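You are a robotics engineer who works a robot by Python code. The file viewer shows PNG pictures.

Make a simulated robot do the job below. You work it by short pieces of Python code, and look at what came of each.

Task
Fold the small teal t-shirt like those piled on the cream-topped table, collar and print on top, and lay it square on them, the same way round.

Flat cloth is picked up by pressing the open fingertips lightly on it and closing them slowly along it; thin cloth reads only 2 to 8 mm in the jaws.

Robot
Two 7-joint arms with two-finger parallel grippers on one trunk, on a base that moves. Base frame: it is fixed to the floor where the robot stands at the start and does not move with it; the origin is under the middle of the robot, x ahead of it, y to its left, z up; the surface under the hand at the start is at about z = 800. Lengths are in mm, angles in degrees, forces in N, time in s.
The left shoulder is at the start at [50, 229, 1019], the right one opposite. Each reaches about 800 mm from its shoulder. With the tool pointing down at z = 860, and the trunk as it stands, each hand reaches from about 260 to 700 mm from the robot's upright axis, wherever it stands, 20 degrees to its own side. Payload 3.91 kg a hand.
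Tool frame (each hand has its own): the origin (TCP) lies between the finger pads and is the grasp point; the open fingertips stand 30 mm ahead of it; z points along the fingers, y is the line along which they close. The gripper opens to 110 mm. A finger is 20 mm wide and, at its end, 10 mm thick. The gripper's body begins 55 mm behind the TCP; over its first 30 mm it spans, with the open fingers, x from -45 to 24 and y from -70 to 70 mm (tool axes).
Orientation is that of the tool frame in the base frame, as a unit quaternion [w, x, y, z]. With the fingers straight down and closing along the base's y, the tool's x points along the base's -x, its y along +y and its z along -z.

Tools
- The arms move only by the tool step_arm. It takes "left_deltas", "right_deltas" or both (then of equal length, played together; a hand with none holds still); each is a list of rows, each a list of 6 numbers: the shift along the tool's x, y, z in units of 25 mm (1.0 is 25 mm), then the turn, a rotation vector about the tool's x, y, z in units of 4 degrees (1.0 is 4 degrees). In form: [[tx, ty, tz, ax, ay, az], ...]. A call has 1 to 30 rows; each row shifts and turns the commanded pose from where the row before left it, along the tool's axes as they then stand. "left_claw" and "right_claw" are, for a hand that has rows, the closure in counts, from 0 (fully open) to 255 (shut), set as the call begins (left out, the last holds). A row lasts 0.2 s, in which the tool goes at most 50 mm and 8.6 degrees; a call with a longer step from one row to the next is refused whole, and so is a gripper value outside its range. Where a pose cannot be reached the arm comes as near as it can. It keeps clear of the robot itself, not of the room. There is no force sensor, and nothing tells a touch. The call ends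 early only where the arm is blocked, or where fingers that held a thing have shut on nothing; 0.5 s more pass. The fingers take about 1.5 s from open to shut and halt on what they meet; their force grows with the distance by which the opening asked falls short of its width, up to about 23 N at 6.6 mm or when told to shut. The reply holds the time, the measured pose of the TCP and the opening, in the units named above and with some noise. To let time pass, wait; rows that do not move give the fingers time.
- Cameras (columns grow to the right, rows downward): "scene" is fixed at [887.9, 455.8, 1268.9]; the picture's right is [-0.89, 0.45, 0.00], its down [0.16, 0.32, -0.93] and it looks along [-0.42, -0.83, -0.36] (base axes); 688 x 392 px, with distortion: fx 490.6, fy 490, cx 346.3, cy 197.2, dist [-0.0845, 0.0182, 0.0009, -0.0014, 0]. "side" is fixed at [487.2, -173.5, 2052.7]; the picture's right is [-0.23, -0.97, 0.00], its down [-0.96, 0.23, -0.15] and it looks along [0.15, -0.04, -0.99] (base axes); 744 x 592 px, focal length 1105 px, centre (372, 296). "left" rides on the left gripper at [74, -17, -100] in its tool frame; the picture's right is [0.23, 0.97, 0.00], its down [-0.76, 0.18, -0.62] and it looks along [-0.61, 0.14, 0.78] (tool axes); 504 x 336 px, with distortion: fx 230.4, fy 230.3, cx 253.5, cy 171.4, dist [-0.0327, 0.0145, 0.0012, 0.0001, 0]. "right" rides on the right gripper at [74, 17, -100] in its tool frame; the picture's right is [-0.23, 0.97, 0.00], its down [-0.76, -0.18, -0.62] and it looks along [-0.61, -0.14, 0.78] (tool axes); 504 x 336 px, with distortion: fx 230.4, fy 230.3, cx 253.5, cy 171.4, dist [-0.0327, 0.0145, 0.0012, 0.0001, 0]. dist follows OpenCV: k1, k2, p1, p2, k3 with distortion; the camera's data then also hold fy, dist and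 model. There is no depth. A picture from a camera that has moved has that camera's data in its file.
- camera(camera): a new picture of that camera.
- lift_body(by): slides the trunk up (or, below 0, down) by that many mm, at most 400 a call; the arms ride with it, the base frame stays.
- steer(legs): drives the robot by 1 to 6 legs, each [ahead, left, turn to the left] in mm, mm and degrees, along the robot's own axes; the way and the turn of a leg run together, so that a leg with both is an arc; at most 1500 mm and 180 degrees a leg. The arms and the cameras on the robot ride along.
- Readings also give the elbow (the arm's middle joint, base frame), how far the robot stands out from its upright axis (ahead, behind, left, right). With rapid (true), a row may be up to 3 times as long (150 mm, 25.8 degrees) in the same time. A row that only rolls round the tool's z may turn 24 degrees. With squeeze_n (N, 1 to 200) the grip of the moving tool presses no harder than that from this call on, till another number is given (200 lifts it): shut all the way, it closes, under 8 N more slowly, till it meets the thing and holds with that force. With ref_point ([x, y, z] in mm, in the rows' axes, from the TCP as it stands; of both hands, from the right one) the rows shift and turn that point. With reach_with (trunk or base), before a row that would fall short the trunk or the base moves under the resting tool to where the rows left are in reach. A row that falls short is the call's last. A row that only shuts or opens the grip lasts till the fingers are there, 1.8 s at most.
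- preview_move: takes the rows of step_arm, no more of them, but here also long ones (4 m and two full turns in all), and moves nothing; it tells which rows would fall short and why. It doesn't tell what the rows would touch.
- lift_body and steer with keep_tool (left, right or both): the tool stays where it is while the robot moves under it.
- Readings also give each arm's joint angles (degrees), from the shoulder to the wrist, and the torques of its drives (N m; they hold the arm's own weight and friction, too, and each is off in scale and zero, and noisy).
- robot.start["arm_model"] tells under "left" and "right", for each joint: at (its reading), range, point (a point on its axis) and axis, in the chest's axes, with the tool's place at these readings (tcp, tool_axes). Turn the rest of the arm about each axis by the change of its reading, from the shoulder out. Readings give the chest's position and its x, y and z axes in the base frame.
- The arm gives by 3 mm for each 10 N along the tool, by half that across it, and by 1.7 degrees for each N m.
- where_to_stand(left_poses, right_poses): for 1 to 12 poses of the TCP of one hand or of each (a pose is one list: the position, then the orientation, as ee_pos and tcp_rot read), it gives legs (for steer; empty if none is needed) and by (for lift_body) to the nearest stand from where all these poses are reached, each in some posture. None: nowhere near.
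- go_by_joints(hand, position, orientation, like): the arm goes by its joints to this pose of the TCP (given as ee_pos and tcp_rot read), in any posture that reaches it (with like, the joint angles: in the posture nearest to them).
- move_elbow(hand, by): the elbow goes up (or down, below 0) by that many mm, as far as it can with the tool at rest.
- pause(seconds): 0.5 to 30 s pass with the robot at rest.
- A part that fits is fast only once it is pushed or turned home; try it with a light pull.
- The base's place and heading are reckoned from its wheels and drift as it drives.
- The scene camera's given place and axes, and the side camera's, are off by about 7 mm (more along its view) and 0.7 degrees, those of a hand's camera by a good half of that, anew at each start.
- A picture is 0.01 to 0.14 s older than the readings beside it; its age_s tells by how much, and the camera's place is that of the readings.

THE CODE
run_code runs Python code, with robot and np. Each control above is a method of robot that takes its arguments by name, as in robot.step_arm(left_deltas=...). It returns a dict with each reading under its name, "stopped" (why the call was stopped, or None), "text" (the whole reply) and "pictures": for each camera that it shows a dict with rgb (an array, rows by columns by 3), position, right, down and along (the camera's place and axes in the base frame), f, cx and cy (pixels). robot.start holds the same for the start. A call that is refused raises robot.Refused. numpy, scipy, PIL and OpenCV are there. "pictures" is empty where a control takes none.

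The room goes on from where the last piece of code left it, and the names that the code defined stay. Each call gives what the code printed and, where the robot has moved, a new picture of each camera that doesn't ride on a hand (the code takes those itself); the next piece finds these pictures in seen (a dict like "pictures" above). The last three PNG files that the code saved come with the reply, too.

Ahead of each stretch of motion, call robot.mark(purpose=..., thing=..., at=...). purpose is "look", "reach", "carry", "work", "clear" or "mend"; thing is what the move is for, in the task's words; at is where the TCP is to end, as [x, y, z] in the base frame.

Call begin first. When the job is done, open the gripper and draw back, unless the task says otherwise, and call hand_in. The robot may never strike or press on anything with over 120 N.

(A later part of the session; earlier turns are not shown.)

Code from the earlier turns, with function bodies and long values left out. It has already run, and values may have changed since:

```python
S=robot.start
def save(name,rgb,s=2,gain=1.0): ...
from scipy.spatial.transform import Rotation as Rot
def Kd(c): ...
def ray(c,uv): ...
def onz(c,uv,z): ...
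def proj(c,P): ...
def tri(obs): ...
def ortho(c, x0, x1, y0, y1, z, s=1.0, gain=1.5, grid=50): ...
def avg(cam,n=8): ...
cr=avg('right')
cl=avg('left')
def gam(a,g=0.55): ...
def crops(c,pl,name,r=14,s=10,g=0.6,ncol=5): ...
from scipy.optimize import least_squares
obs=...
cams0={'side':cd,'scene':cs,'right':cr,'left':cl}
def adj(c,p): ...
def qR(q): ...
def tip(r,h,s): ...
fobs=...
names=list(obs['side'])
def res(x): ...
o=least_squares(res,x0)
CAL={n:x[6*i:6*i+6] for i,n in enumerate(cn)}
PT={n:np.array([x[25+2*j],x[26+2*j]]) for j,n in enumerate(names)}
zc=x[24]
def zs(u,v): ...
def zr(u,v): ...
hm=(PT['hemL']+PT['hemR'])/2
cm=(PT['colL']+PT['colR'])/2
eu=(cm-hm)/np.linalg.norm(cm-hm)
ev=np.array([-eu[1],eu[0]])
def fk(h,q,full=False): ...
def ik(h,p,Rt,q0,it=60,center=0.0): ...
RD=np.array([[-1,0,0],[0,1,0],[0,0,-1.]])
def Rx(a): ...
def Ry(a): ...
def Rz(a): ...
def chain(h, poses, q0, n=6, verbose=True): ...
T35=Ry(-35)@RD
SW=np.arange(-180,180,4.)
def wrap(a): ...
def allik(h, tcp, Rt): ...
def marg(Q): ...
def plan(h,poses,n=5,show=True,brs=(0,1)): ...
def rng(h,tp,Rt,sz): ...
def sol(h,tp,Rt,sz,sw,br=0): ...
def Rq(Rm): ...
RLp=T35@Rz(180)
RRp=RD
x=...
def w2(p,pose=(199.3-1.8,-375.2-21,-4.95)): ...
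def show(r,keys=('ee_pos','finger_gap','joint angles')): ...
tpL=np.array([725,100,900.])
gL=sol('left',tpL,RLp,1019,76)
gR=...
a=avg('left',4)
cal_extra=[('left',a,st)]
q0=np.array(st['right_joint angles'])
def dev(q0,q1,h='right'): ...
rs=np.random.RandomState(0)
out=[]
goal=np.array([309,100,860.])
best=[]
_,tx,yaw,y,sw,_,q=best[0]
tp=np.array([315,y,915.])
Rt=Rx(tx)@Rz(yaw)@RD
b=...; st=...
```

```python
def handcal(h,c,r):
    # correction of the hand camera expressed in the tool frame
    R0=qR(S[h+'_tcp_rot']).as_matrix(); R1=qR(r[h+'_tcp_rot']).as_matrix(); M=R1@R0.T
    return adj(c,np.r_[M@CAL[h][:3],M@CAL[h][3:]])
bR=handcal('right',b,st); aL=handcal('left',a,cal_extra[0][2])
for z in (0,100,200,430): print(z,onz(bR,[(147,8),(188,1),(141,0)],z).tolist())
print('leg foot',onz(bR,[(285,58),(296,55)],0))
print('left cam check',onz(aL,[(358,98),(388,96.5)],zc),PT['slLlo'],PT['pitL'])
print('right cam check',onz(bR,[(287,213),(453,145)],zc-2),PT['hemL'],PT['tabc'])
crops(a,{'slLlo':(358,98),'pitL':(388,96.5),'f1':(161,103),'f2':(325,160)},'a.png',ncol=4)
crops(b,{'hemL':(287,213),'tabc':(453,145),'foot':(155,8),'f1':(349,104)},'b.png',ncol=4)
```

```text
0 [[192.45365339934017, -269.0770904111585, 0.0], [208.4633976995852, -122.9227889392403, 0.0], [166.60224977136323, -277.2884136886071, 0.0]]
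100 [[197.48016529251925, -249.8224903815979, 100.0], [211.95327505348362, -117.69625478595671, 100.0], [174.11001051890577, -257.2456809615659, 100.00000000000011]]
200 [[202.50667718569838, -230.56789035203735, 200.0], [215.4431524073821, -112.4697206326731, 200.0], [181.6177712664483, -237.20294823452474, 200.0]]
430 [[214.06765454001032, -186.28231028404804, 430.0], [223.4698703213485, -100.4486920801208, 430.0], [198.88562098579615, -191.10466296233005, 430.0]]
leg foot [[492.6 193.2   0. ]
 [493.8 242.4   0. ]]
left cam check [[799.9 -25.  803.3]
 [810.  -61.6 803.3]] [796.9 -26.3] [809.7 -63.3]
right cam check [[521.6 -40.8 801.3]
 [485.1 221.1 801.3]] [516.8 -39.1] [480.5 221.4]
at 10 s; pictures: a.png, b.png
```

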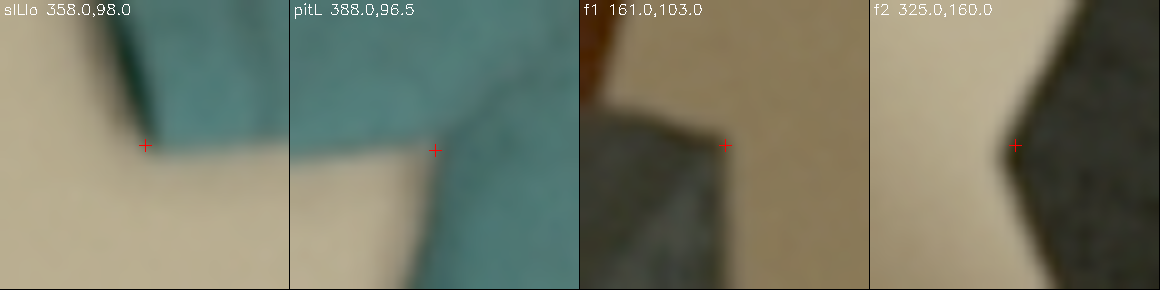

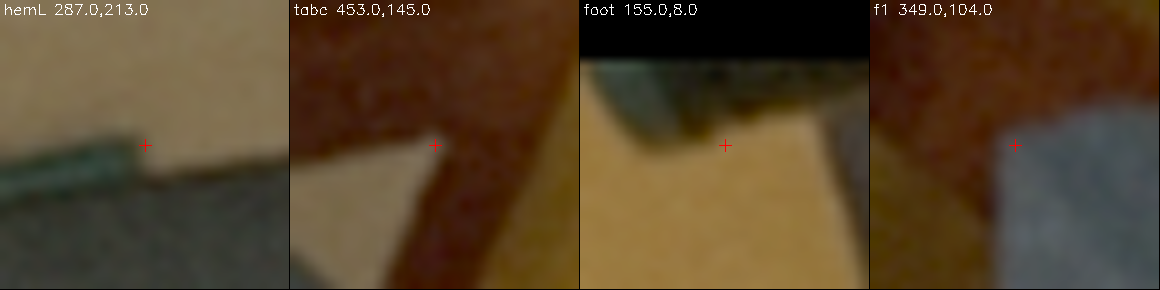

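```python
def basepose(r):
    ax=np.array(r['chest axes'][0]); c=r['chest position']; return np.array([c[0],c[1],np.degrees(np.arctan2(ax[1],ax[0]))])
def leg_to(r,xy,hd):
    b=basepose(r); th=hd-b[2]; d=Rz(-b[2]-th/2)[:2,:2]@(np.array(xy)-b[:2])
    k=1 if abs(th)<1e-6 else np.radians(th/2)/np.sin(np.radians(th/2))
    return [float(d[0]*k),float(d[1]*k),float(th)]
TH=-4.95
robot.mark(purpose='reach',thing='small teal t-shirt, its side fold line',at=[float(v) for v in np.r_[hm+eu*443-ev*101,830]])
lg=leg_to(st,hm-eu*287-ev*201,TH); print(lg)
st=robot.steer(legs=[lg]); show(st); print(basepose(st))
a=avg('left',4); b=avg('right',4); cd2=avg('side',4); cs2=avg('scene',4); stA=st
save('l.png',gam(a['rgb'],0.7),2); save('r.png',gam(b['rgb'],0.6),2)
```

```text
[214.46115048099395, -387.49345727187387, -4.95]
t 13.8 stopped None base [203.4, -389.2, -3.4] chest [202.8, -387.1, 1017.9] out [730.0, 300.0, 340.0, 460.0]
  left [915.3, -332.2, 924.0] 110.0 [89.0, 11.1, -73.1, 51.7, 56.5, -74.9, -140.3]
  right [513.1, -472.3, 944.7] 110.0 [107.0, 36.4, -83.5, 125.1, 110.8, -85.4, 90.6]
[ 202.8 -387.1   -3.6]
at 14 s; pictures: scene, side, l.png, r.png
```

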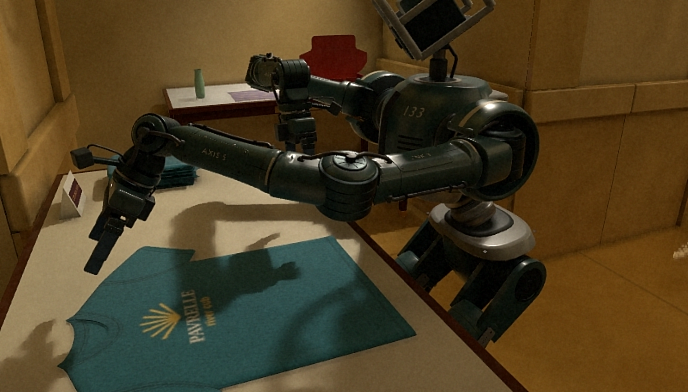

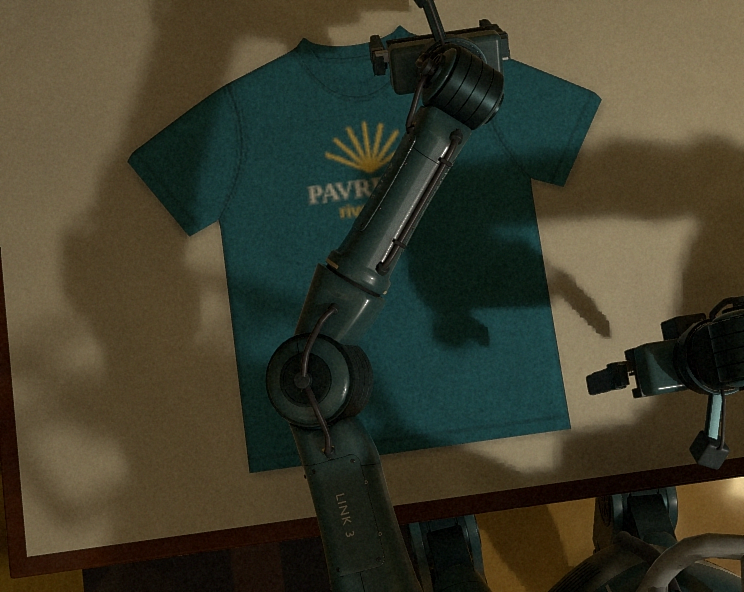

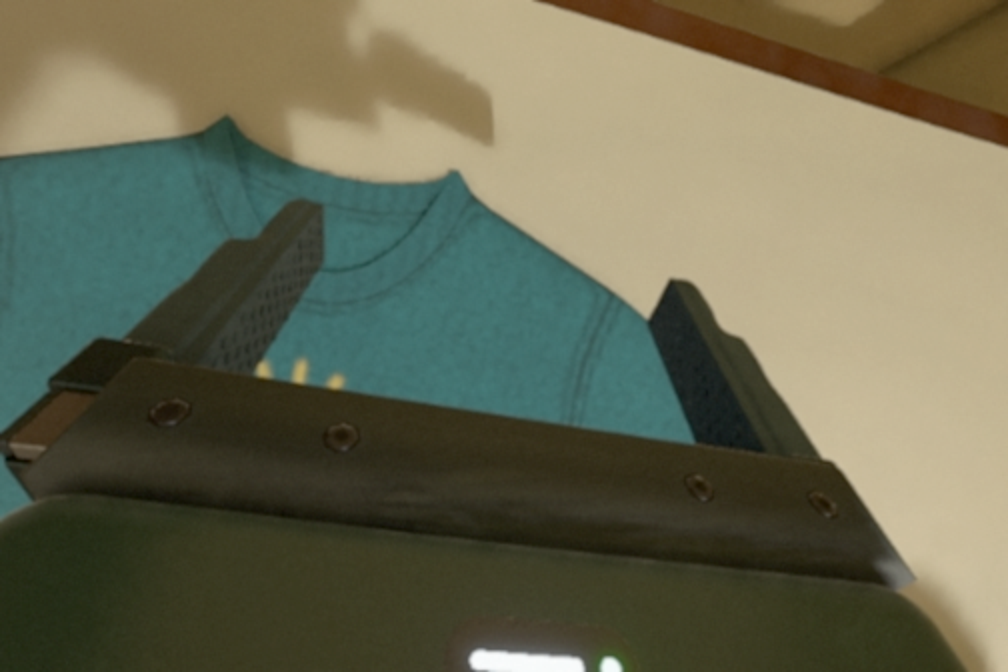

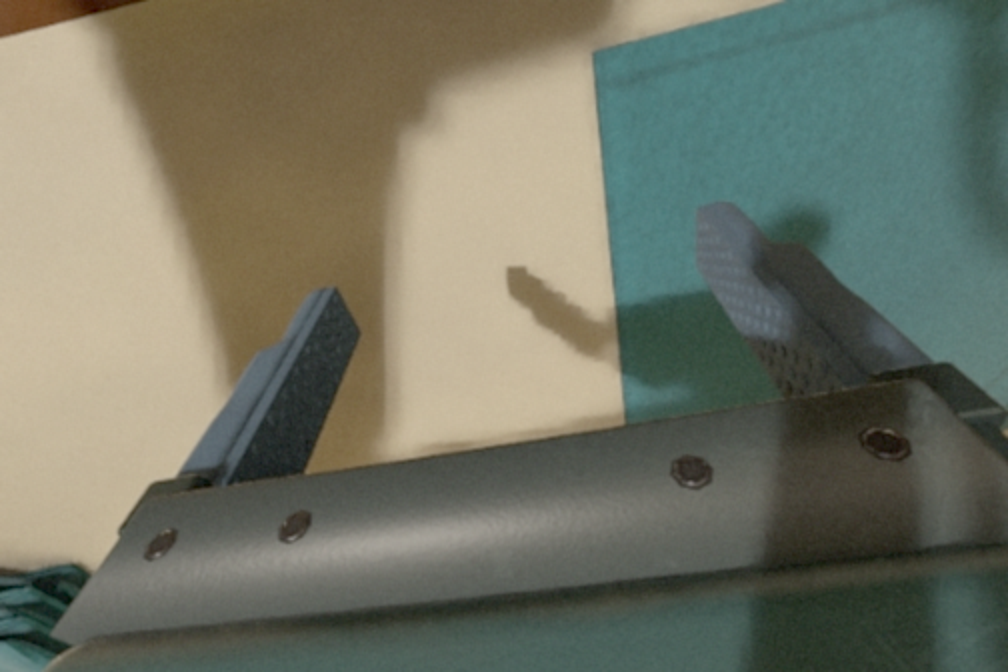

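```python
crops(a,{'colL':(113,58),'colR':(227,85),'shR':(306,146),'f1a':(161,103),'f1b':(161,132),'f2a':(335,140),'f2b':(324,160)},'a.png',ncol=4)
crops(b,{'hemR':(297,26),'f1a':(348,104),'f1b':(348,132),'f2a':(167,144),'f2b':(179,166)},'b.png',ncol=4)
for h,c in (('left',a),('right',b)):
    Rt=qR(st[h+'_tcp_rot']); p=np.array(st[h+'_ee_pos'])
    Pn=[p+Rt.apply([x_,y_,30]) for y_ in (-55,55) for x_ in (10,-10)]
    print(h,'nominal',proj(c,Pn).tolist()); print('   cal',proj(handcal(h,c,st),Pn).tolist())
aL=handcal('left',a,st); bR=handcal('right',b,st)
print(onz(aL,[(113,58),(227,85),(306,146)],zc),PT['colL'],PT['colR'])
print(onz(bR,[(297,26),(392,1),(312,210)],zc),PT['hemR'])
```

```text
left nominal [[167.22128725406876, 102.85418186918989], [167.03278335676376, 132.08017366520056], [338.5918186375332, 139.46090696944802], [325.99299770541205, 163.2256278025118]]
   cal [[160.37969162789256, 101.7246383100049], [160.84533177571586, 131.0050763422245], [332.16871661295454, 137.33655436693803], [320.1548047683857, 161.2146351961278]]
right nominal [[169.89624673833873, 142.4261799020744], [182.5138584009265, 166.10535185195238], [343.058290440542, 105.7538000027209], [342.9310516546263, 134.93296640211247]]
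   cal [[170.9136956628398, 141.0771429336441], [184.06817965692764, 165.5724192743052], [349.9640334628754, 100.84923385644696], [349.66890558234616, 131.4434107726344]]
[[ 999.6 -201.7  803.3]
 [ 990.4 -315.   803.3]
 [ 938.1 -408.5  803.3]] [1005.  -206.3] [ 994.9 -321.7]
[[ 480.7 -397.3  803.3]
 [ 489.3 -305.2  803.3]
 [ 732.1 -421.9  803.3]] [ 484.7 -402.3]
at 14 s; pictures: a.png, b.png
```

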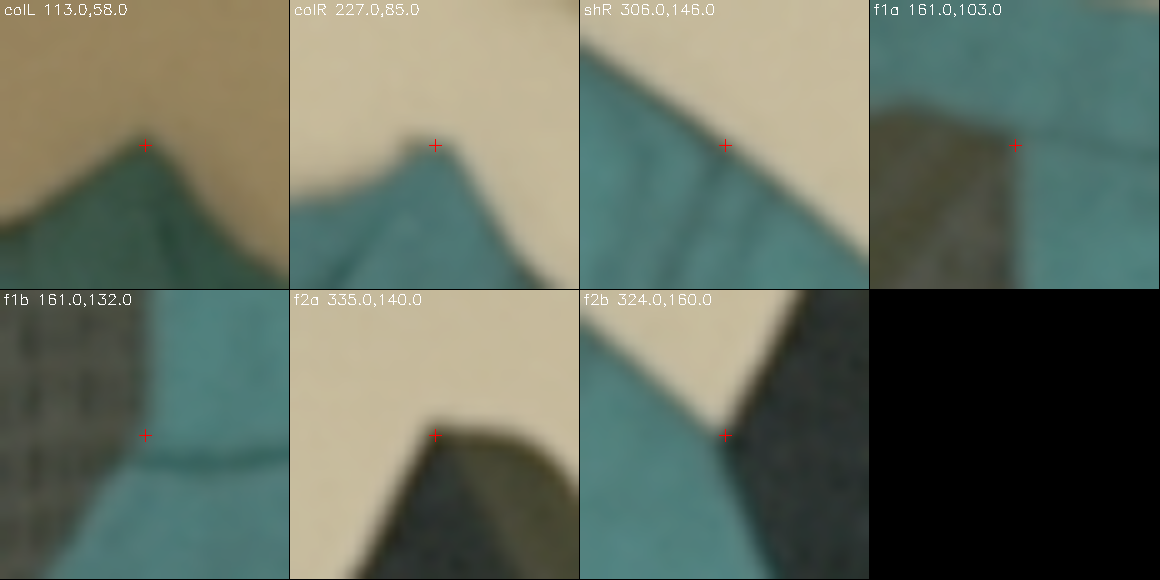

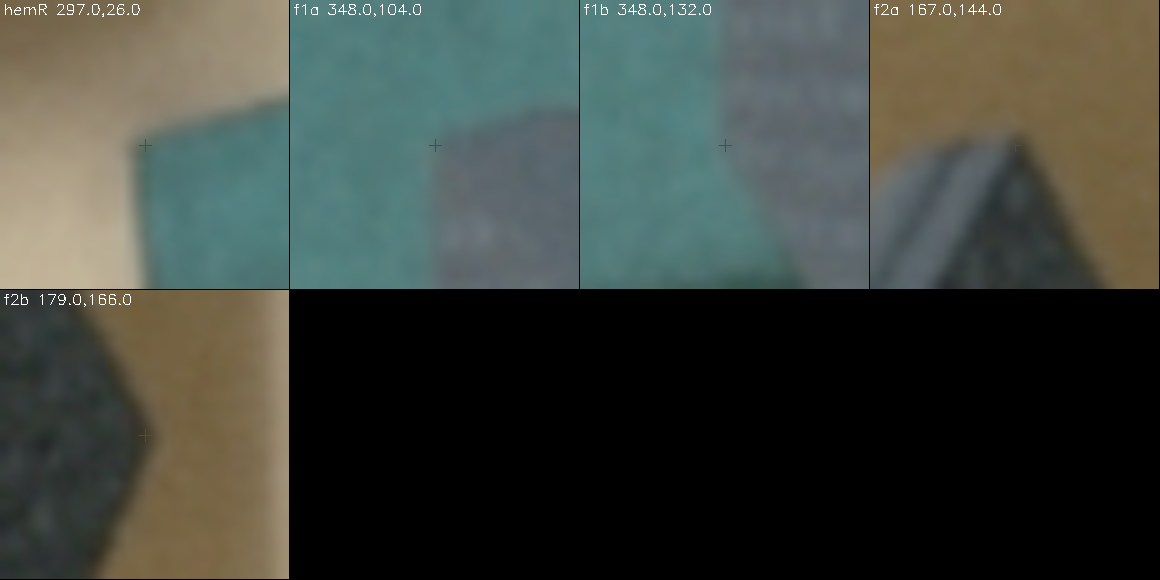

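```python
TOOLCAM={}
for h,c in (('left',cl),('right',cr)):
    Rt=qR(S[h+'_tcp_rot']).as_matrix(); sg=1 if h=='left' else -1
    t=dict(c); t['position']=np.array([74.,-17*sg,-100])
    for k in ('right','down','along'): t[k]=Rt.T@c[k]
    TOOLCAM[h]=t
    print(h,Rt.T@(c['position']-np.array(S[h+'_ee_pos'])))
def hcam(h,r,p6,rgb=None,off=np.zeros(3),odo=np.zeros(3)):
    t=adj(TOOLCAM[h],p6); Rt=qR(r[h+'_tcp_rot']).as_matrix(); p=np.array(r[h+'_ee_pos'])+off
    b0=np.r_[basepose(r)[:2],0]; Ro=Rz(odo[2]); p=b0+Ro@(p-b0)+[odo[0],odo[1],0]; Rt=Ro@Rt
    t['position']=p+Rt@t['position']
    for k in ('right','down','along'): t[k]=Rt@t[k]
    t['rgb']=rgb; return t
fing={'left':[((10,-55),(161.3,102)),((-10,-55),(161.2,132.6)),((10,55),(334.7,138.8)),((-10,55),(323.2,160.6))],
      'right':[((10,-55),(167,142.6)),((-10,-55),(180,166)),((10,55),(348,103)),((-10,55),(347.8,133.5))]}
views=[('left',S,obs['left'],0),('right',S,obs['right'],0),
 ('left',cal_extra[0][2],{'slLlo':(359.3,99),'pitL':(388.3,95.3)},0),
 ('left',stA,{'colL':(113,57.6),'colR':(226.5,84)},1),('right',stA,{'hemR':(295.8,25.2)},1)]
def res2(x):
    r=[];C={}
    for i,n in enumerate(('side','scene','left','right')):
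        sp,sa=(5,0.45) if i<2 else (3,0.3)
        r+=list(x[6*i:6*i+3]/sp)+list(x[6*i+3:6*i+6]/sa); C[n]=x[6*i:6*i+6]
    def Pk(k): j=names.index(k); return [x[25+2*j],x[26+2*j],x[24]-(4 if k=='tabc' else 0)]
    for n in ('side','scene'):
        c=adj(cams0[n],C[n])
        for k,uv in obs[n].items(): r+=list((proj(c,Pk(k))[0]-uv)/0.5)
    for c,P,uv in fobs: r+=list((proj(adj(cams0[c],C[c]),P)[0]-uv)/1.8)
    for h in fing:
        for (xx,yy),uv in fing[h]: r+=list((proj(adj(TOOLCAM[h],C[h]),[xx,yy,30])[0]-uv)/1.0)
    n0=25+2*len(names); odo=x[n0:n0+3]; r+=list(odo/[8,8,0.6])
    offs=x[n0+3:].reshape(-1,3); r+=list(offs.ravel()/2)
    for (h,rr,ob,mv),oi in zip(views,(0,1,2,2,3)):
        c=hcam(h,rr,C[h],None,offs[oi],odo*mv)
        for k,uv in ob.items(): r+=list((proj(c,Pk(k))[0]-uv)/0.6)
    return np.array(r)
x1=np.r_[x[:12],np.zeros(12),x[24:],np.zeros(15)]
o2=least_squares(res2,x1); X=o2.x; cov=np.linalg.inv(o2.jac.T@o2.jac); n0=25+2*len(names)
np.set_printoptions(precision=2)
print(o2.cost,'z',X[24],np.sqrt(cov[24,24]),'odo',X[n0:n0+3],'offs',X[n0+3:].reshape(-1,3))
CAL2={n:X[6*i:6*i+6] for i,n in enumerate(('side','scene','left','right'))}; print(CAL2)
PT={n:np.array([X[25+2*j],X[26+2*j]]) for j,n in enumerate(names)}; zc=X[24]
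hm=(PT['hemL']+PT['hemR'])/2; cm=(PT['colL']+PT['colR'])/2; eu=(cm-hm)/np.linalg.norm(cm-hm); ev=np.array([-eu[1],eu[0]]); TH=np.degrees(np.arctan2(eu[1],eu[0]))
print(hm,TH,{k:((v-hm)@eu,(v-hm)@ev) for k,v in PT.items()})
aL=hcam('left',stA,CAL2['left'],a['rgb']); bR=hcam('right',stA,CAL2['right'],b['rgb'])
print(onz(aL,[(113,57.6),(226.5,84),(306,146)],zc),PT['colL'],PT['colR'])
print(onz(bR,[(295.8,25.2),(392,1),(312,210)],zc),PT['hemR'])
```

```text
left [  75.   -16.6 -100.4]
right [ 74.1  16.4 -98.8]
Traceback (most recent call last):
  File "code18", line 39, in <module>
    o2=least_squares(res2,x1); X=o2.x; cov=np.linalg.inv(o2.jac.T@o2.jac); n0=25+2*len(names)
  File "code18", line 28, in res2
    for k,uv in obs[n].items(): r+=list((proj(c,Pk(k))[0]-uv)/0.5)
                                                ~~^^^
  File "code18", line 25, in Pk
    def Pk(k): j=names.index(k); return [x[25+2*j],x[26+2*j],x[24]-(4 if k=='tabc' else 0)]
                                                   ~^^^^^^^^
IndexError: index 30 is out of bounds for axis 0 with size 30
at 14 s; pictures: none, as the robot has not moved
```

```python
for h,lst in (('left',[(cl,S),(cal_extra[0][1],cal_extra[0][2]),(a,stA)]),('right',[(cr,S),(b,stA)])):
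    Ms=[qR(r[h+'_tcp_rot']).inv()*Rot.from_matrix(np.array([c['right'],c['down'],c['along']]).T) for c,r in lst]
    M=Rot.concatenate(Ms).mean().as_matrix(); print(h,M.T)
    for k,m in zip(('right','down','along'),M.T): TOOLCAM[h][k]=m
def cadj(c,p):
    M=np.array([c['right'],c['down'],c['along']]).T
    return adj(c,np.r_[M@p[:3],M@p[3:]])
def moved(c,off,odo,b0):
    c=dict(c); Ro=Rz(odo[2]); b0=np.r_[b0[:2],0]
    c['position']=b0+Ro@(c['position']+off-b0)+[odo[0],odo[1],0]
    for k in ('right','down','along'): c[k]=Ro@c[k]
    return c
views=[('left',cl,obs['left'],0),('right',cr,obs['right'],0),
 ('left',cal_extra[0][1],{'slLlo':(359.3,99),'pitL':(388.3,95.3)},0),
 ('left',a,{'colL':(113,57.6),'colR':(226.5,84)},1),('right',b,{'hemR':(295.8,25.2)},1)]
bA=basepose(stA); n0=25+2*len(names)
def res2(x):
    r=[];C={}
    for i,n in enumerate(('side','scene','left','right')):
        sp,sa=(5,0.45) if i<2 else (3,0.3)
        r+=list(x[6*i:6*i+3]/sp)+list(x[6*i+3:6*i+6]/sa); C[n]=x[6*i:6*i+6]
    def Pk(k): j=names.index(k); return [x[25+2*j],x[26+2*j],x[24]-(4 if k=='tabc' else 0)]
    for n in ('side','scene'):
        c=adj(cams0[n],C[n])
        for k,uv in obs[n].items(): r+=list((proj(c,Pk(k))[0]-uv)/0.5)
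    for c,P,uv in fobs: r+=list((proj(adj(cams0[c],C[c]),P)[0]-uv)/1.8)
    for h in fing:
        for (xx,yy),uv in fing[h]: r+=list((proj(cadj(TOOLCAM[h],C[h]),[xx,yy,30])[0]-uv)/1.0)
    odo=x[n0:n0+3]; r+=list(odo/[8,8,0.6])
    offs=x[n0+3:].reshape(-1,3); r+=list(offs.ravel()/2)
    for (h,cc,ob,mv),oi in zip(views,(0,1,2,2,3)):
        c=moved(cadj(cc,C[h]),offs[oi],odo*mv,bA)
        for k,uv in ob.items(): r+=list((proj(c,Pk(k))[0]-uv)/0.6)
    return np.array(r)
x1=np.r_[o.x[:12],np.zeros(12),o.x[24:],np.zeros(15)]
o2=least_squares(res2,x1); X=o2.x; cov=np.linalg.inv(o2.jac.T@o2.jac)
print(o2.cost,'z',X[24],np.sqrt(cov[24,24]),'odo',X[n0:n0+3],'offs',X[n0+3:].reshape(-1,3))
CAL2={n:X[6*i:6*i+6] for i,n in enumerate(('side','scene','left','right'))}; print(CAL2)
PT={n:np.array([X[25+2*j],X[26+2*j]]) for j,n in enumerate(names)}; zc=X[24]
hm=(PT['hemL']+PT['hemR'])/2; cm=(PT['colL']+PT['colR'])/2; eu=(cm-hm)/np.linalg.norm(cm-hm); ev=np.array([-eu[1],eu[0]]); TH=np.degrees(np.arctan2(eu[1],eu[0]))
print(hm,TH,{k:(round((v-hm)@eu),round((v-hm)@ev)) for k,v in PT.items()})
def cam(n,k=4):
    c=avg(n,k); return adj(c,CAL2[n]) if n in ('side','scene') else cadj(c,CAL2[n])
aL=cadj(a,CAL2['left']); bR=cadj(b,CAL2['right'])
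print(onz(aL,[(113,57.6),(226.5,84),(306,146)],zc),PT['colL'],PT['colR'])
print(onz(bR,[(295.8,25.2),(392,1),(312,210)],zc),PT['hemR'])
```

```text
left [[ 0.2  1.  -0. ]
 [-0.8  0.2 -0.6]
 [-0.6  0.1  0.8]]
right [[-0.2  1.   0. ]
 [-0.8 -0.2 -0.6]
 [-0.6 -0.1  0.8]]
28.9113261912701 z 801.7547016906104 1.629428901754275 odo [ 5.5 -3.  -0.3] offs [[-1.   1.5 -0.5]
 [ 0.5 -0.9  0. ]
 [-0.6  0.1  2.4]
 [ 0.5 -0.1  0. ]]
{'side': array([-0.6,  0.5,  2.7, -0.1, -0.2,  0.6]), 'scene': array([-4.8, -6.7, -0.2,  0.7, -0.6, -0.1]), 'left': array([2. , 2.2, 0.8, 0. , 0.1, 0.4]), 'right': array([-0.7, -0.5,  7. ,  0.2, -0.2,  0.4])}
[ 501.8 -220.5] -4.892676940199469 {'hemL': (0, 182), 'hemR': (0, -182), 'pitL': (294, 184), 'pitR': (295, -183), 'slLlo': (279, 219), 'slLhi': (378, 282), 'slRlo': (278, -220), 'slRhi': (377, -282), 'colL': (501, 58), 'colR': (501, -58), 'sun': (325, 1), 'tabc': (-58, 439)}
[[ 999.2 -199.9  801.8]
 [ 990.3 -312.9  801.8]
 [ 936.9 -406.9  801.8]] [1006.1 -205.9] [ 996.3 -320.6]
[[ 480.1 -397.3  801.8]
 [ 489.4 -304.7  801.8]
 [ 732.1 -420.1  801.8]] [ 486.1 -402. ]
at 14 s; pictures: none, as the robot has not moved
```

```python
from scipy.interpolate import PchipInterpolator, CubicSpline
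from scipy.spatial.transform import Slerp
CMD={}
def meas(r,h):
    Rm=qR(r[h+'_tcp_rot']).as_matrix(); return np.array(r[h+'_ee_pos'])+30*Rm[:,2],Rm   # fingertip centre
def sync(r,hs=('left','right')):
    for h in hs: CMD[h]=meas(r,h)
def rows(h,poses):
    tp,Rm=CMD[h]; p=tp-30*Rm[:,2]; out=[]
    for t2,R2 in poses:
        p2=np.array(t2)-30*R2[:,2]
        out.append([float(v) for v in np.r_[Rm.T@(p2-p)/25,np.degrees(Rot.from_matrix(Rm.T@R2).as_rotvec())/4]]); p,Rm=p2,R2
    return out
def ease(n,k=0.3):
    # trapezoid speed profile
    t=(np.arange(n)+0.5)/n; v=np.minimum(1,np.minimum(t,1-t)/k+0.05); return np.cumsum(v)/v.sum()
def path(h,wps,n,ts=None,k=0.3):
    W=[CMD[h]]+list(wps); P=np.array([w[0] for w in W],float)
    if ts is None:
        d=np.r_[0,np.cumsum(np.linalg.norm(np.diff(P,axis=0),axis=1)+1e-3)]; ts=d/d[-1]
    s=np.clip(ease(n,k),0,1)
    f=PchipInterpolator(ts,P); sl=Slerp(ts,Rot.from_matrix([w[1] for w in W]))
    return [(f(t),sl(t).as_matrix()) for t in s]
def claw(g): return int(round(np.clip((110-g)/110*255,0,255)))
def args(L,R):
    kw={}
    if L: kw['left_deltas']=rows('left',L)
    if R: kw['right_deltas']=rows('right',R)
    return kw
def prev(L=None,R=None):
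    kw=args(L,R)
    for k,v in kw.items():
        v=np.array(v); print(k,len(v),'max step mm %.0f deg %.1f'%(25*np.linalg.norm(v[:,:3],axis=1).max(),4*np.linalg.norm(v[:,3:],axis=1).max()))
    r=robot.preview_move(**kw); print(r['text']); return r
def go(L=None,R=None,gl=None,gr=None,quiet=False,**k2):
    global st
    kw=args(L,R)
    if gl is not None: kw['left_claw']=claw(gl)
    if gr is not None: kw['right_claw']=claw(gr)
    st=robot.step_arm(**kw,**k2)
    if L: CMD['left']=L[-1]
    if R: CMD['right']=R[-1]
    if not quiet: rep()
    return st
def rep():
    print('t',st['time'],'stopped',st['stopped'],'chest',st['chest position'])
    for h in ('left','right'):
        tp,Rm=meas(st,h); print(' ',h,'tip',tp.round(1),'err',(tp-CMD[h][0]).round(1),'ang %.1f'%np.degrees(Rot.from_matrix(Rm@CMD[h][1].T).magnitude()),'gap',st[h+'_finger_gap'],'q',np.round(st[h+'_joint angles']).astype(int),'tq',st[h+'_joint torques'])
OFF={'left':np.array([-6.5,7,0]),'right':np.array([-6,5,0])}
def SP(h,u,v,z): return np.r_[hm+eu*u+ev*v,z]+OFF[h]
RT=Rz(TH)
sync(st)
RLa=RT@T35@Rz(180); RRa=RT@RD
L=path('left',[(SP('left',460,-101,819),RLa)],12)
R=path('right',[(SP('right',23,-110,860),RRa),(SP('right',22,-101,813),RRa)],12)
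r=prev(L,R)
```

```text
left_deltas 12 max step mm 10 deg 0.1
right_deltas 12 max step mm 28 deg 1.5
every row is in reach
at 14 s; pictures: scene, side
```

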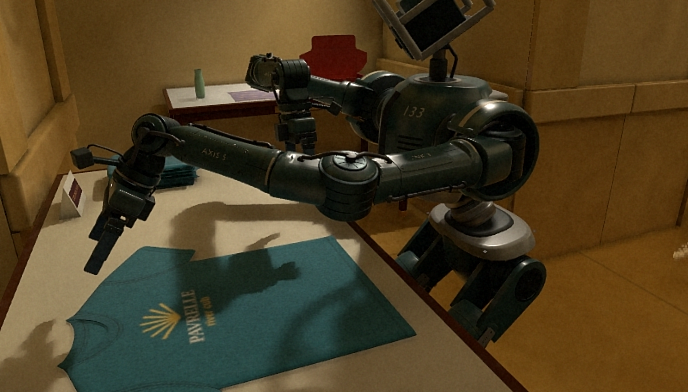

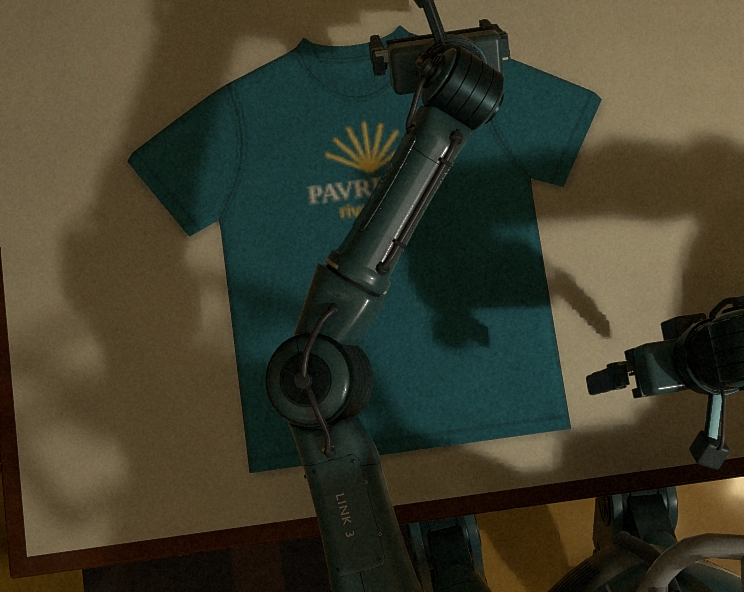

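```python
robot.mark(purpose='reach',thing='small teal t-shirt, shoulder and hem on its side fold line',at=[float(v) for v in SP('left',443,-101,830)])
go(L,R,50,50)
def hands(g=0.65,name='h.png'):
    global a,b
    a=cam('left'); b=cam('right')
    save(name,np.hstack([gam(a['rgb'],g),gam(b['rgb'],g)]),1.5)
hands()
hov=st
```

```text
t 16.4 stopped None chest [202.5, -386.1, 1018.2]
  left tip [ 945.3 -352.3  819.1] err [0.3 1.1 0.1] ang 0.1 gap 49.7 q [  82    6  -75   43   54  -66 -142] tq [17.24, 0.91, 2.64, 1.69, -0.27, 0.57, -0.2]
  right tip [ 508.7 -317.7  812.5] err [-0.4  0.3 -0.5] ang 0.2 gap 49.9 q [102  -1 -97 105 100 -80 105] tq [11.28, 2.06, 6.14, -0.65, -0.09, 0.12, -0.01]
at 16 s; pictures: scene, side, h.png
```

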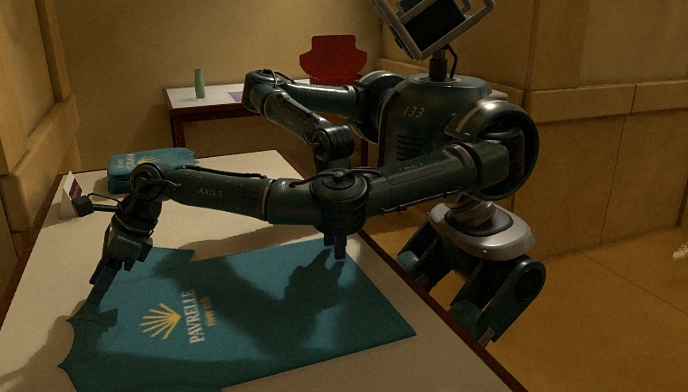

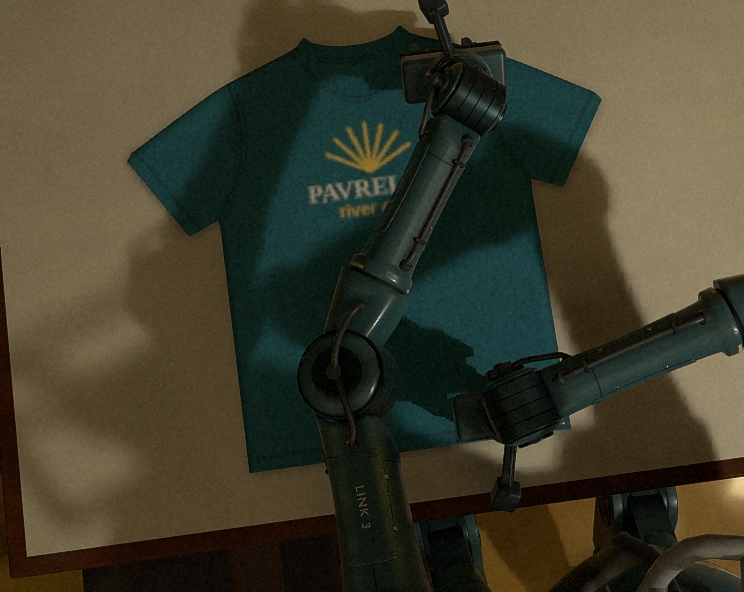

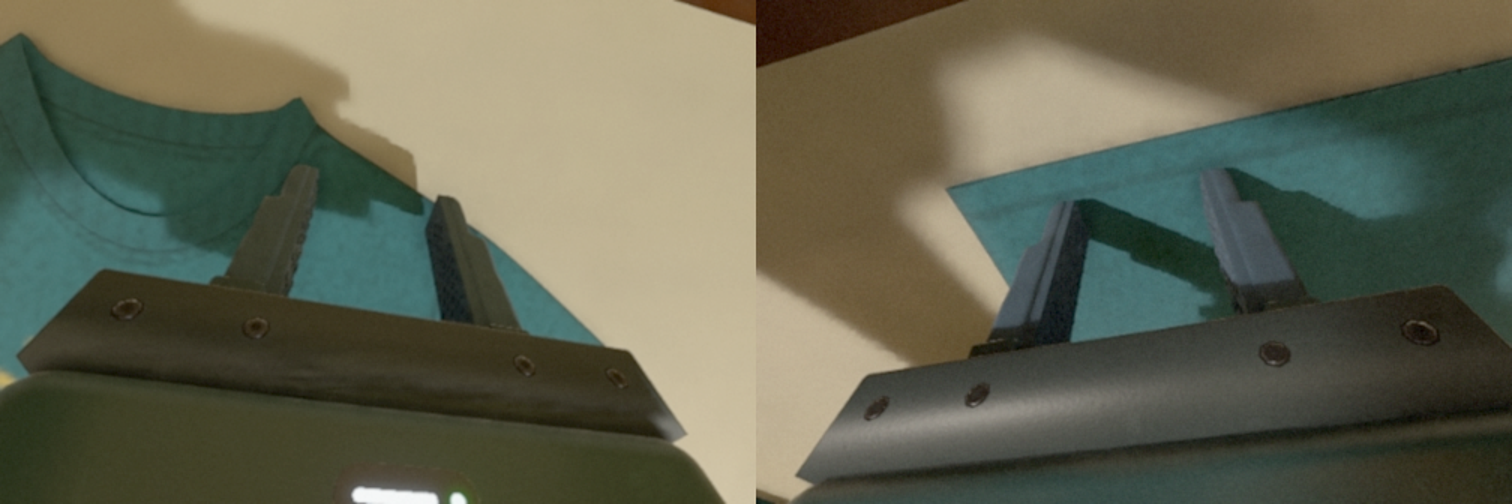

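```python
crops(a,{'colL':(13.5,21.5),'colR':(200,64.5),'f':(288,135)},'a.png',ncol=4)
crops(b,{'hemR':(127,125),'f1':(215,133),'f2':(315,113)},'b.png',ncol=4)
print(tri([(aL,(113,57.6)),(a,(13.5,21.5))]),tri([(aL,(226.5,84)),(a,(200,64.5))]))
print(tri([(bR,(295.8,25.2)),(b,(127,125))]))
for z in (800,805,810):
    print(z,onz(a,[(13.5,21.5),(200,64.5)],z).tolist(),onz(b,[(127,125),(503,38)],z).tolist())
save('c.png',gam(cam('scene')['rgb'][220:330,60:370],0.6),4)
```

```text
(array([1000.1, -199. ,  799.8]), [0.3, 0.3]) (array([ 997. , -312.6,  781. ]), [0.4, 0.4])
(array([ 479.6, -396.9,  799.9]), [0.8, 0.8])
800 [[1000.2784144868928, -199.19629671347167, 800.0], [990.3669426678181, -315.16686432430856, 800.0]] [[478.7422832770108, -396.77872076789424, 800.0], [498.9671854436178, -179.89329462837026, 800.0]]
805 [[998.1597158067733, -203.27898967121484, 805.0], [988.5440364470413, -315.7885960816213, 805.0]] [[477.31842992788734, -393.08445344152705, 805.0], [496.79647065793785, -184.20813209768272, 805.0]]
810 [[996.0410171266537, -207.36168262895805, 810.0], [986.7211302262646, -316.410327838934, 810.0]] [[475.89457657876386, -389.3901861151599, 810.0], [494.62575587225797, -188.5229695669952, 810.0]]
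at 16 s; pictures: a.png, b.png, c.png
```

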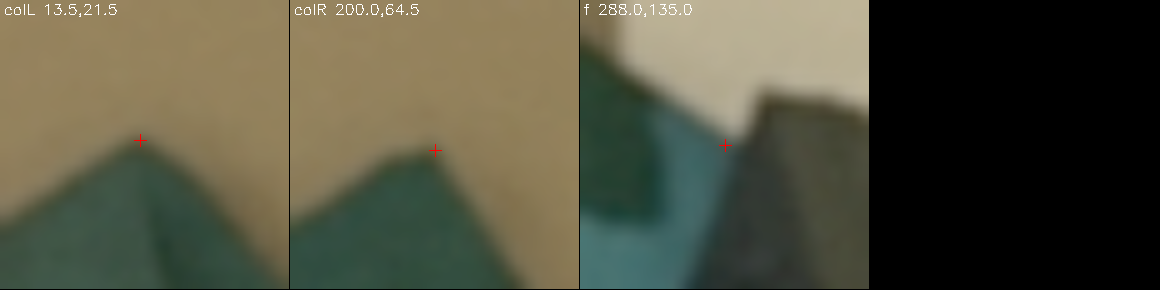

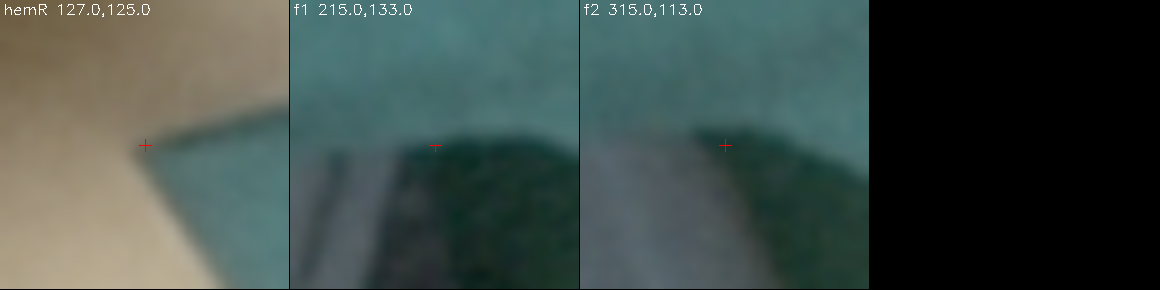

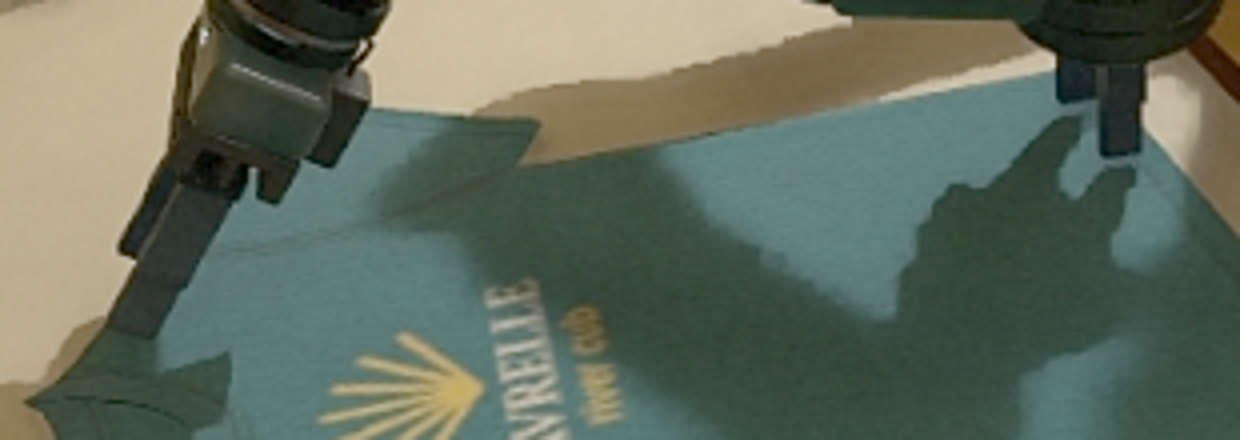

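```python
def force(h,r1,r0):
    # vertical force on the tool from the change of the torques
    q=r1[h+'_joint angles']; x_,Rm,P,A=fk(h,q,True); tp=x_+30*Rm[:,2]
    J=np.cross(A,tp-P)/1000; dt=np.array(r1[h+'_joint torques'])-np.array(r0[h+'_joint torques'])
    F=np.linalg.lstsq(J,-dt,rcond=None)[0]; return F.round(1),round(float(-(J[:,2]@dt)/(J[:,2]@J[:,2])),1)
L=path('left',[(SP('left',459,-101,803),RLa)],5); R=path('right',[(SP('right',21,-101,797.5),RRa)],5)
go(L,R)
for h in ('left','right'): print(h,force(h,st,hov))
hands()
```

```text
t 17.6 stopped None chest [201.4, -386.6, 1018.6]
  left tip [ 944.  -352.6  808.3] err [0.  0.6 5.3] ang 0.4 gap 49.7 q [  81    6  -75   44   52  -64 -141] tq [12.37, 0.72, 1.25, 1.57, 0.38, 0.25, -0.19]
  right tip [ 509.1 -317.4  805.7] err [0.9 0.5 8.2] ang 0.7 gap 49.7 q [101  -1 -98 105  99 -79 106] tq [6.36, -0.83, 1.08, 0.68, 0.47, 0.47, 0.01]
left (array([-0.3,  0.9,  7. ]), 6.8)
right (array([ 2.7, -2.4, 18.4]), 18.5)
at 18 s; pictures: scene, side, h.png
```

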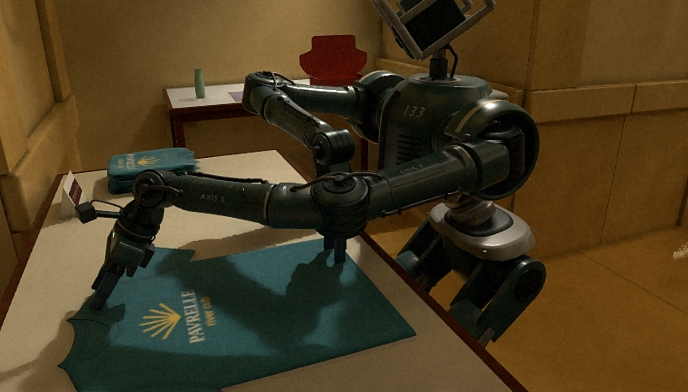

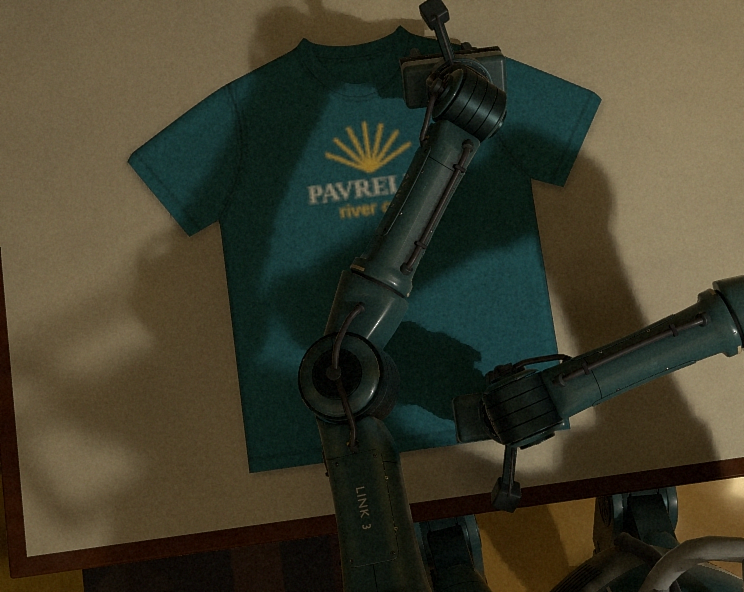

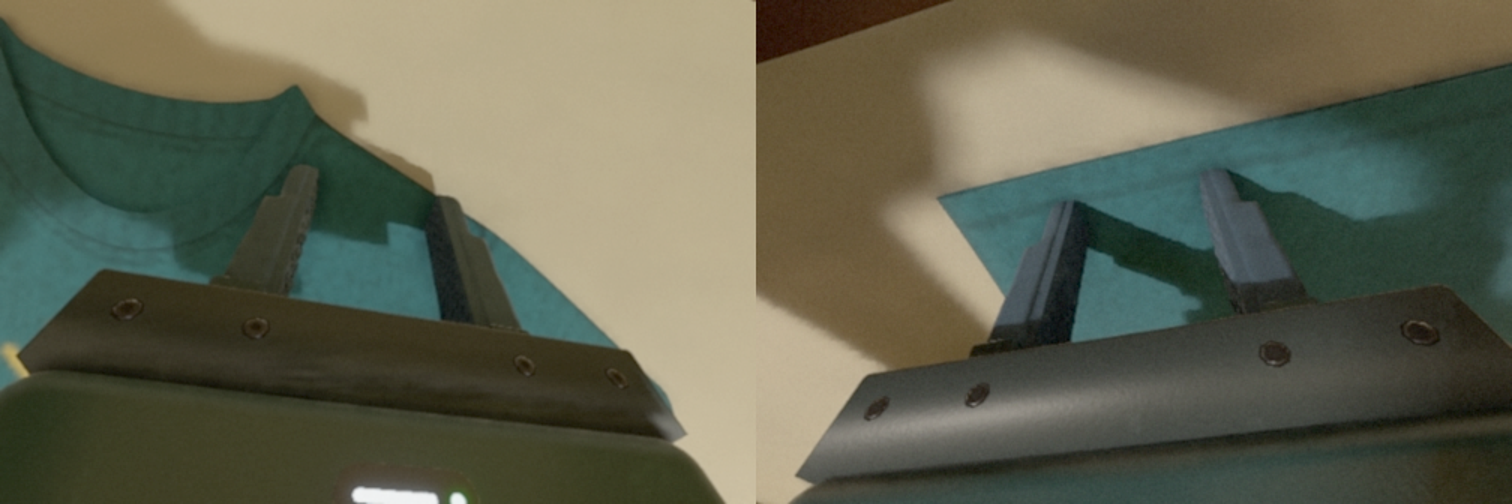

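```python
robot.mark(purpose='work',thing='small teal t-shirt: pinch the side fold line',at=[float(v) for v in SP('left',443,-101,830)])
L=[CMD['left']]*10; R=[(SP('right',21,-101,802.5),RRa)]*10
go(L,R,0,0,squeeze_n=7.5)
for h in ('left','right'): print(h,force(h,st,hov))
hands()
```

```text
t 21.3 stopped None chest [201.7, -386.5, 1018.2]
  left tip [ 943.2 -353.4  808.1] err [-0.8 -0.1  5.1] ang 0.6 gap 4.4 q [  81    7  -75   44   52  -64 -141] tq [12.8, 1.28, 1.51, 0.63, 0.43, -0.22, -0.28]
  right tip [ 507.4 -316.7  806. ] err [-0.7  1.2  3.5] ang 0.4 gap 7.8 q [101  -1 -98 105  99 -80 106] tq [8.87, 1.26, 3.39, 0.3, 0.23, -0.09, 0.08]
left (array([ 0.7, -0.5,  6.2]), 6.4)
right (array([1.4, 1. , 8.5]), 9.5)
at 21 s; pictures: scene, side, h.png
```

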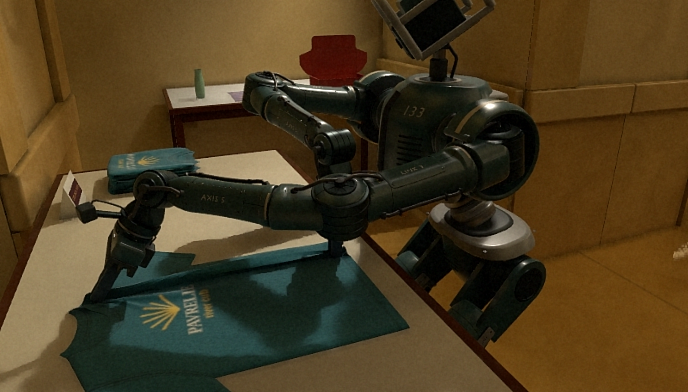

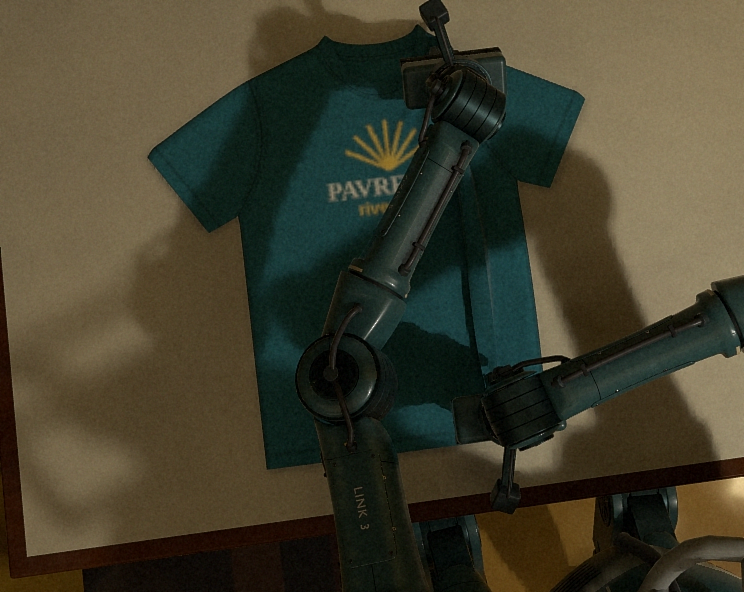

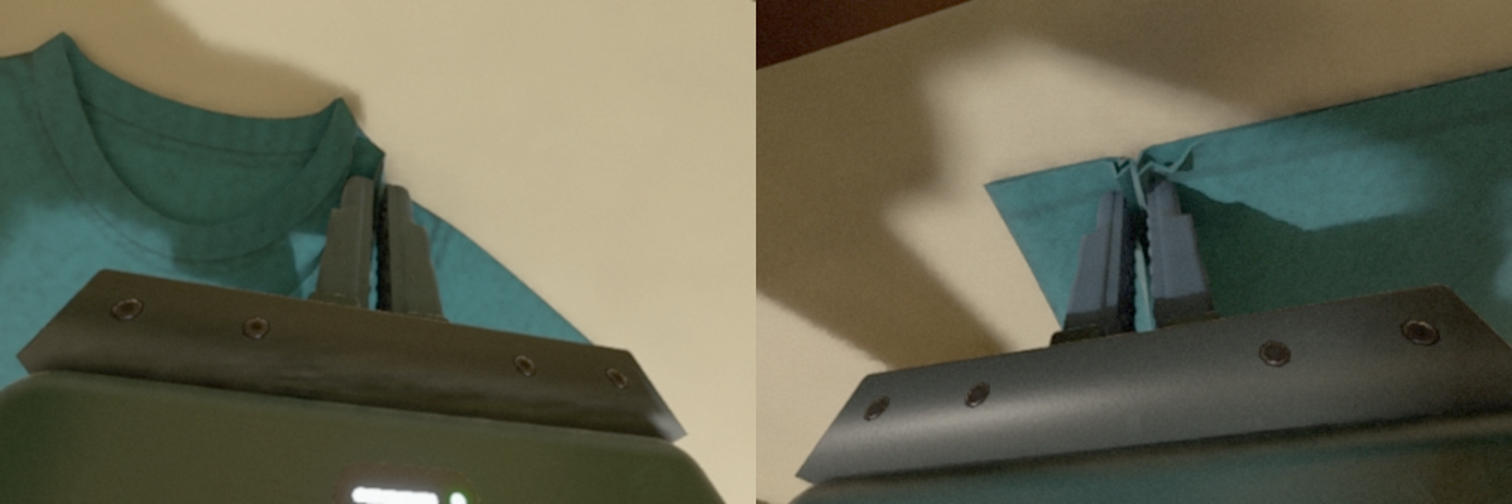

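```python
robot.mark(purpose='work',thing='small teal t-shirt: lift it by the side fold line',at=[float(v) for v in SP('left',443,-90,1140)])
L=[CMD['left']]*2+path('left',[(SP('left',457,-96,858),RLa)],6); R=[CMD['right']]*2+path('right',[(SP('right',21,-96,853),RRa)],6)
go(L,R,0,0,squeeze_n=200)
hands()
```

```text
t 23.9 stopped None chest [202.4, -386.3, 1018.0]
  left tip [ 942.2 -347.5  857.7] err [-0.3  0.6 -0.3] ang 0.2 gap 3.9 q [  85    7  -73   46   54  -70 -142] tq [17.19, 0.5, 3.07, 1.72, -0.25, 0.65, -0.22]
  right tip [ 508.6 -312.6  852.4] err [ 0.   0.3 -0.6] ang 0.2 gap 7.8 q [106  -1 -93 103 105 -84 104] tq [10.47, 1.9, 5.97, -1.26, 0.01, 0.03, 0.07]
at 24 s; pictures: scene, side, h.png
```

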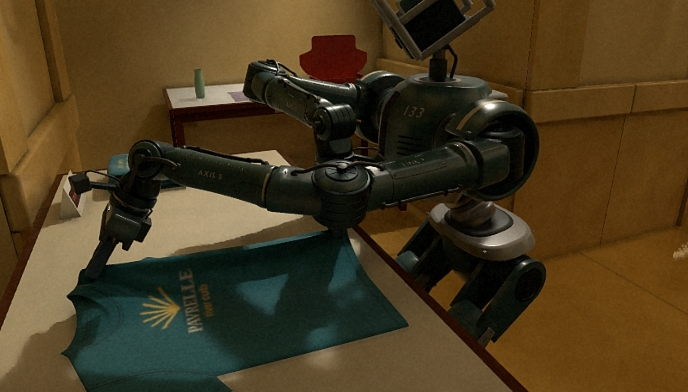

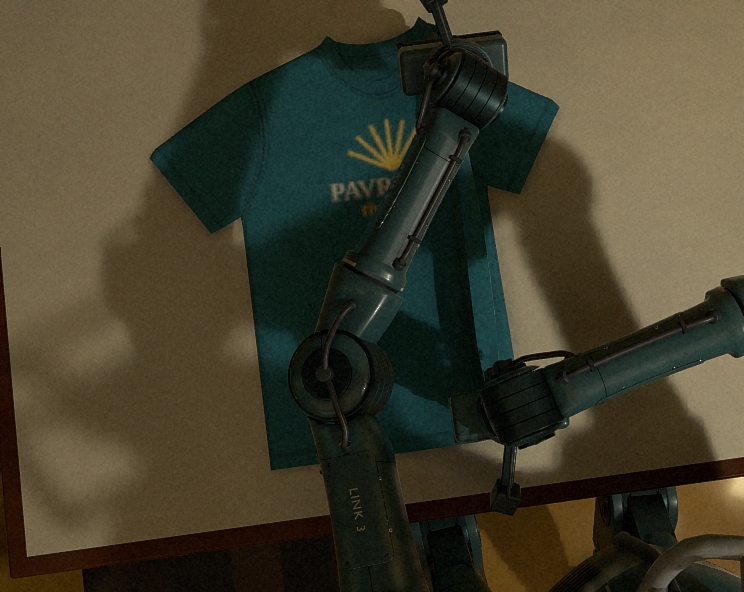

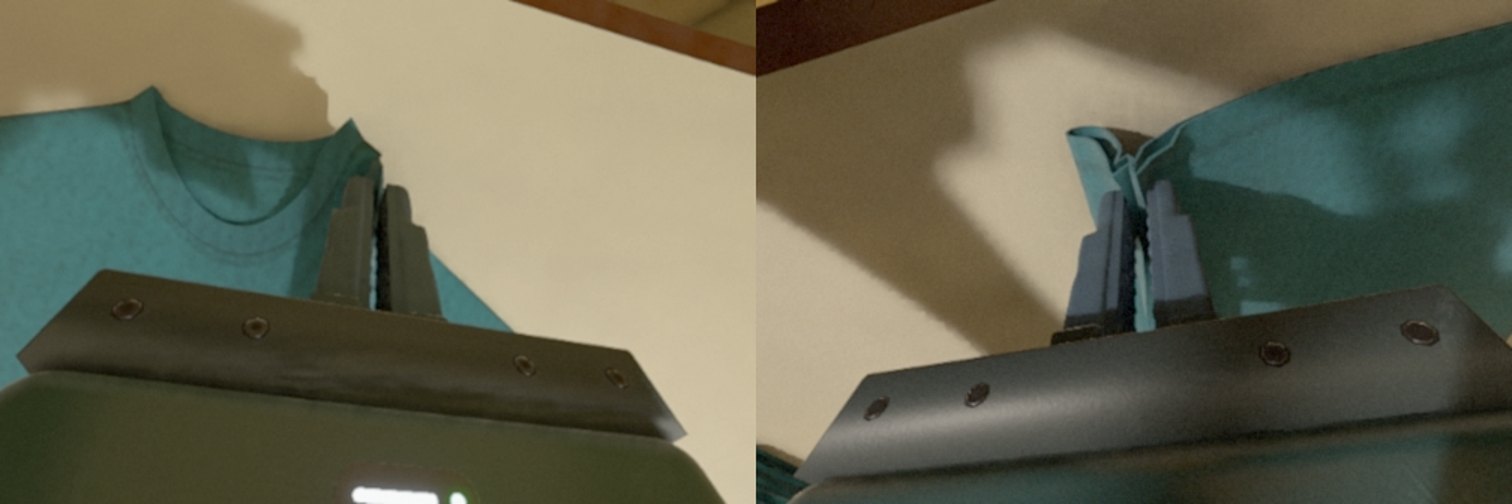

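```python
print(st['trunk travel left (down, up)'])
def lift(by,**k):
    global st
    z0=st['chest position'][2]; st=robot.lift_body(by=by,**k)
    if not k:
        for h in CMD: CMD[h]=(CMD[h][0]+[0,0,st['chest position'][2]-z0],CMD[h][1])
    rep()
lift(255)
hands()
```

```text
[-238.0, 265.0]
t 28.2 stopped None chest [202.4, -386.3, 1272.4]
  left tip [ 942.8 -347.8 1111.7] err [ 0.3  0.3 -0.7] ang 0.2 gap 3.9 q [  86    8  -74   46   55  -70 -142] tq [18.25, 0.69, 3.24, 1.36, -0.17, 0.57, -0.31]
  right tip [ 508.5 -312.3 1106.5] err [-0.1  0.6 -0.9] ang 0.2 gap 7.8 q [106  -1 -93 103 105 -83 104] tq [11.6, 2.68, 6.34, -1.43, 0.13, -0.05, 0.02]
at 29 s; pictures: scene, side, h.png
```

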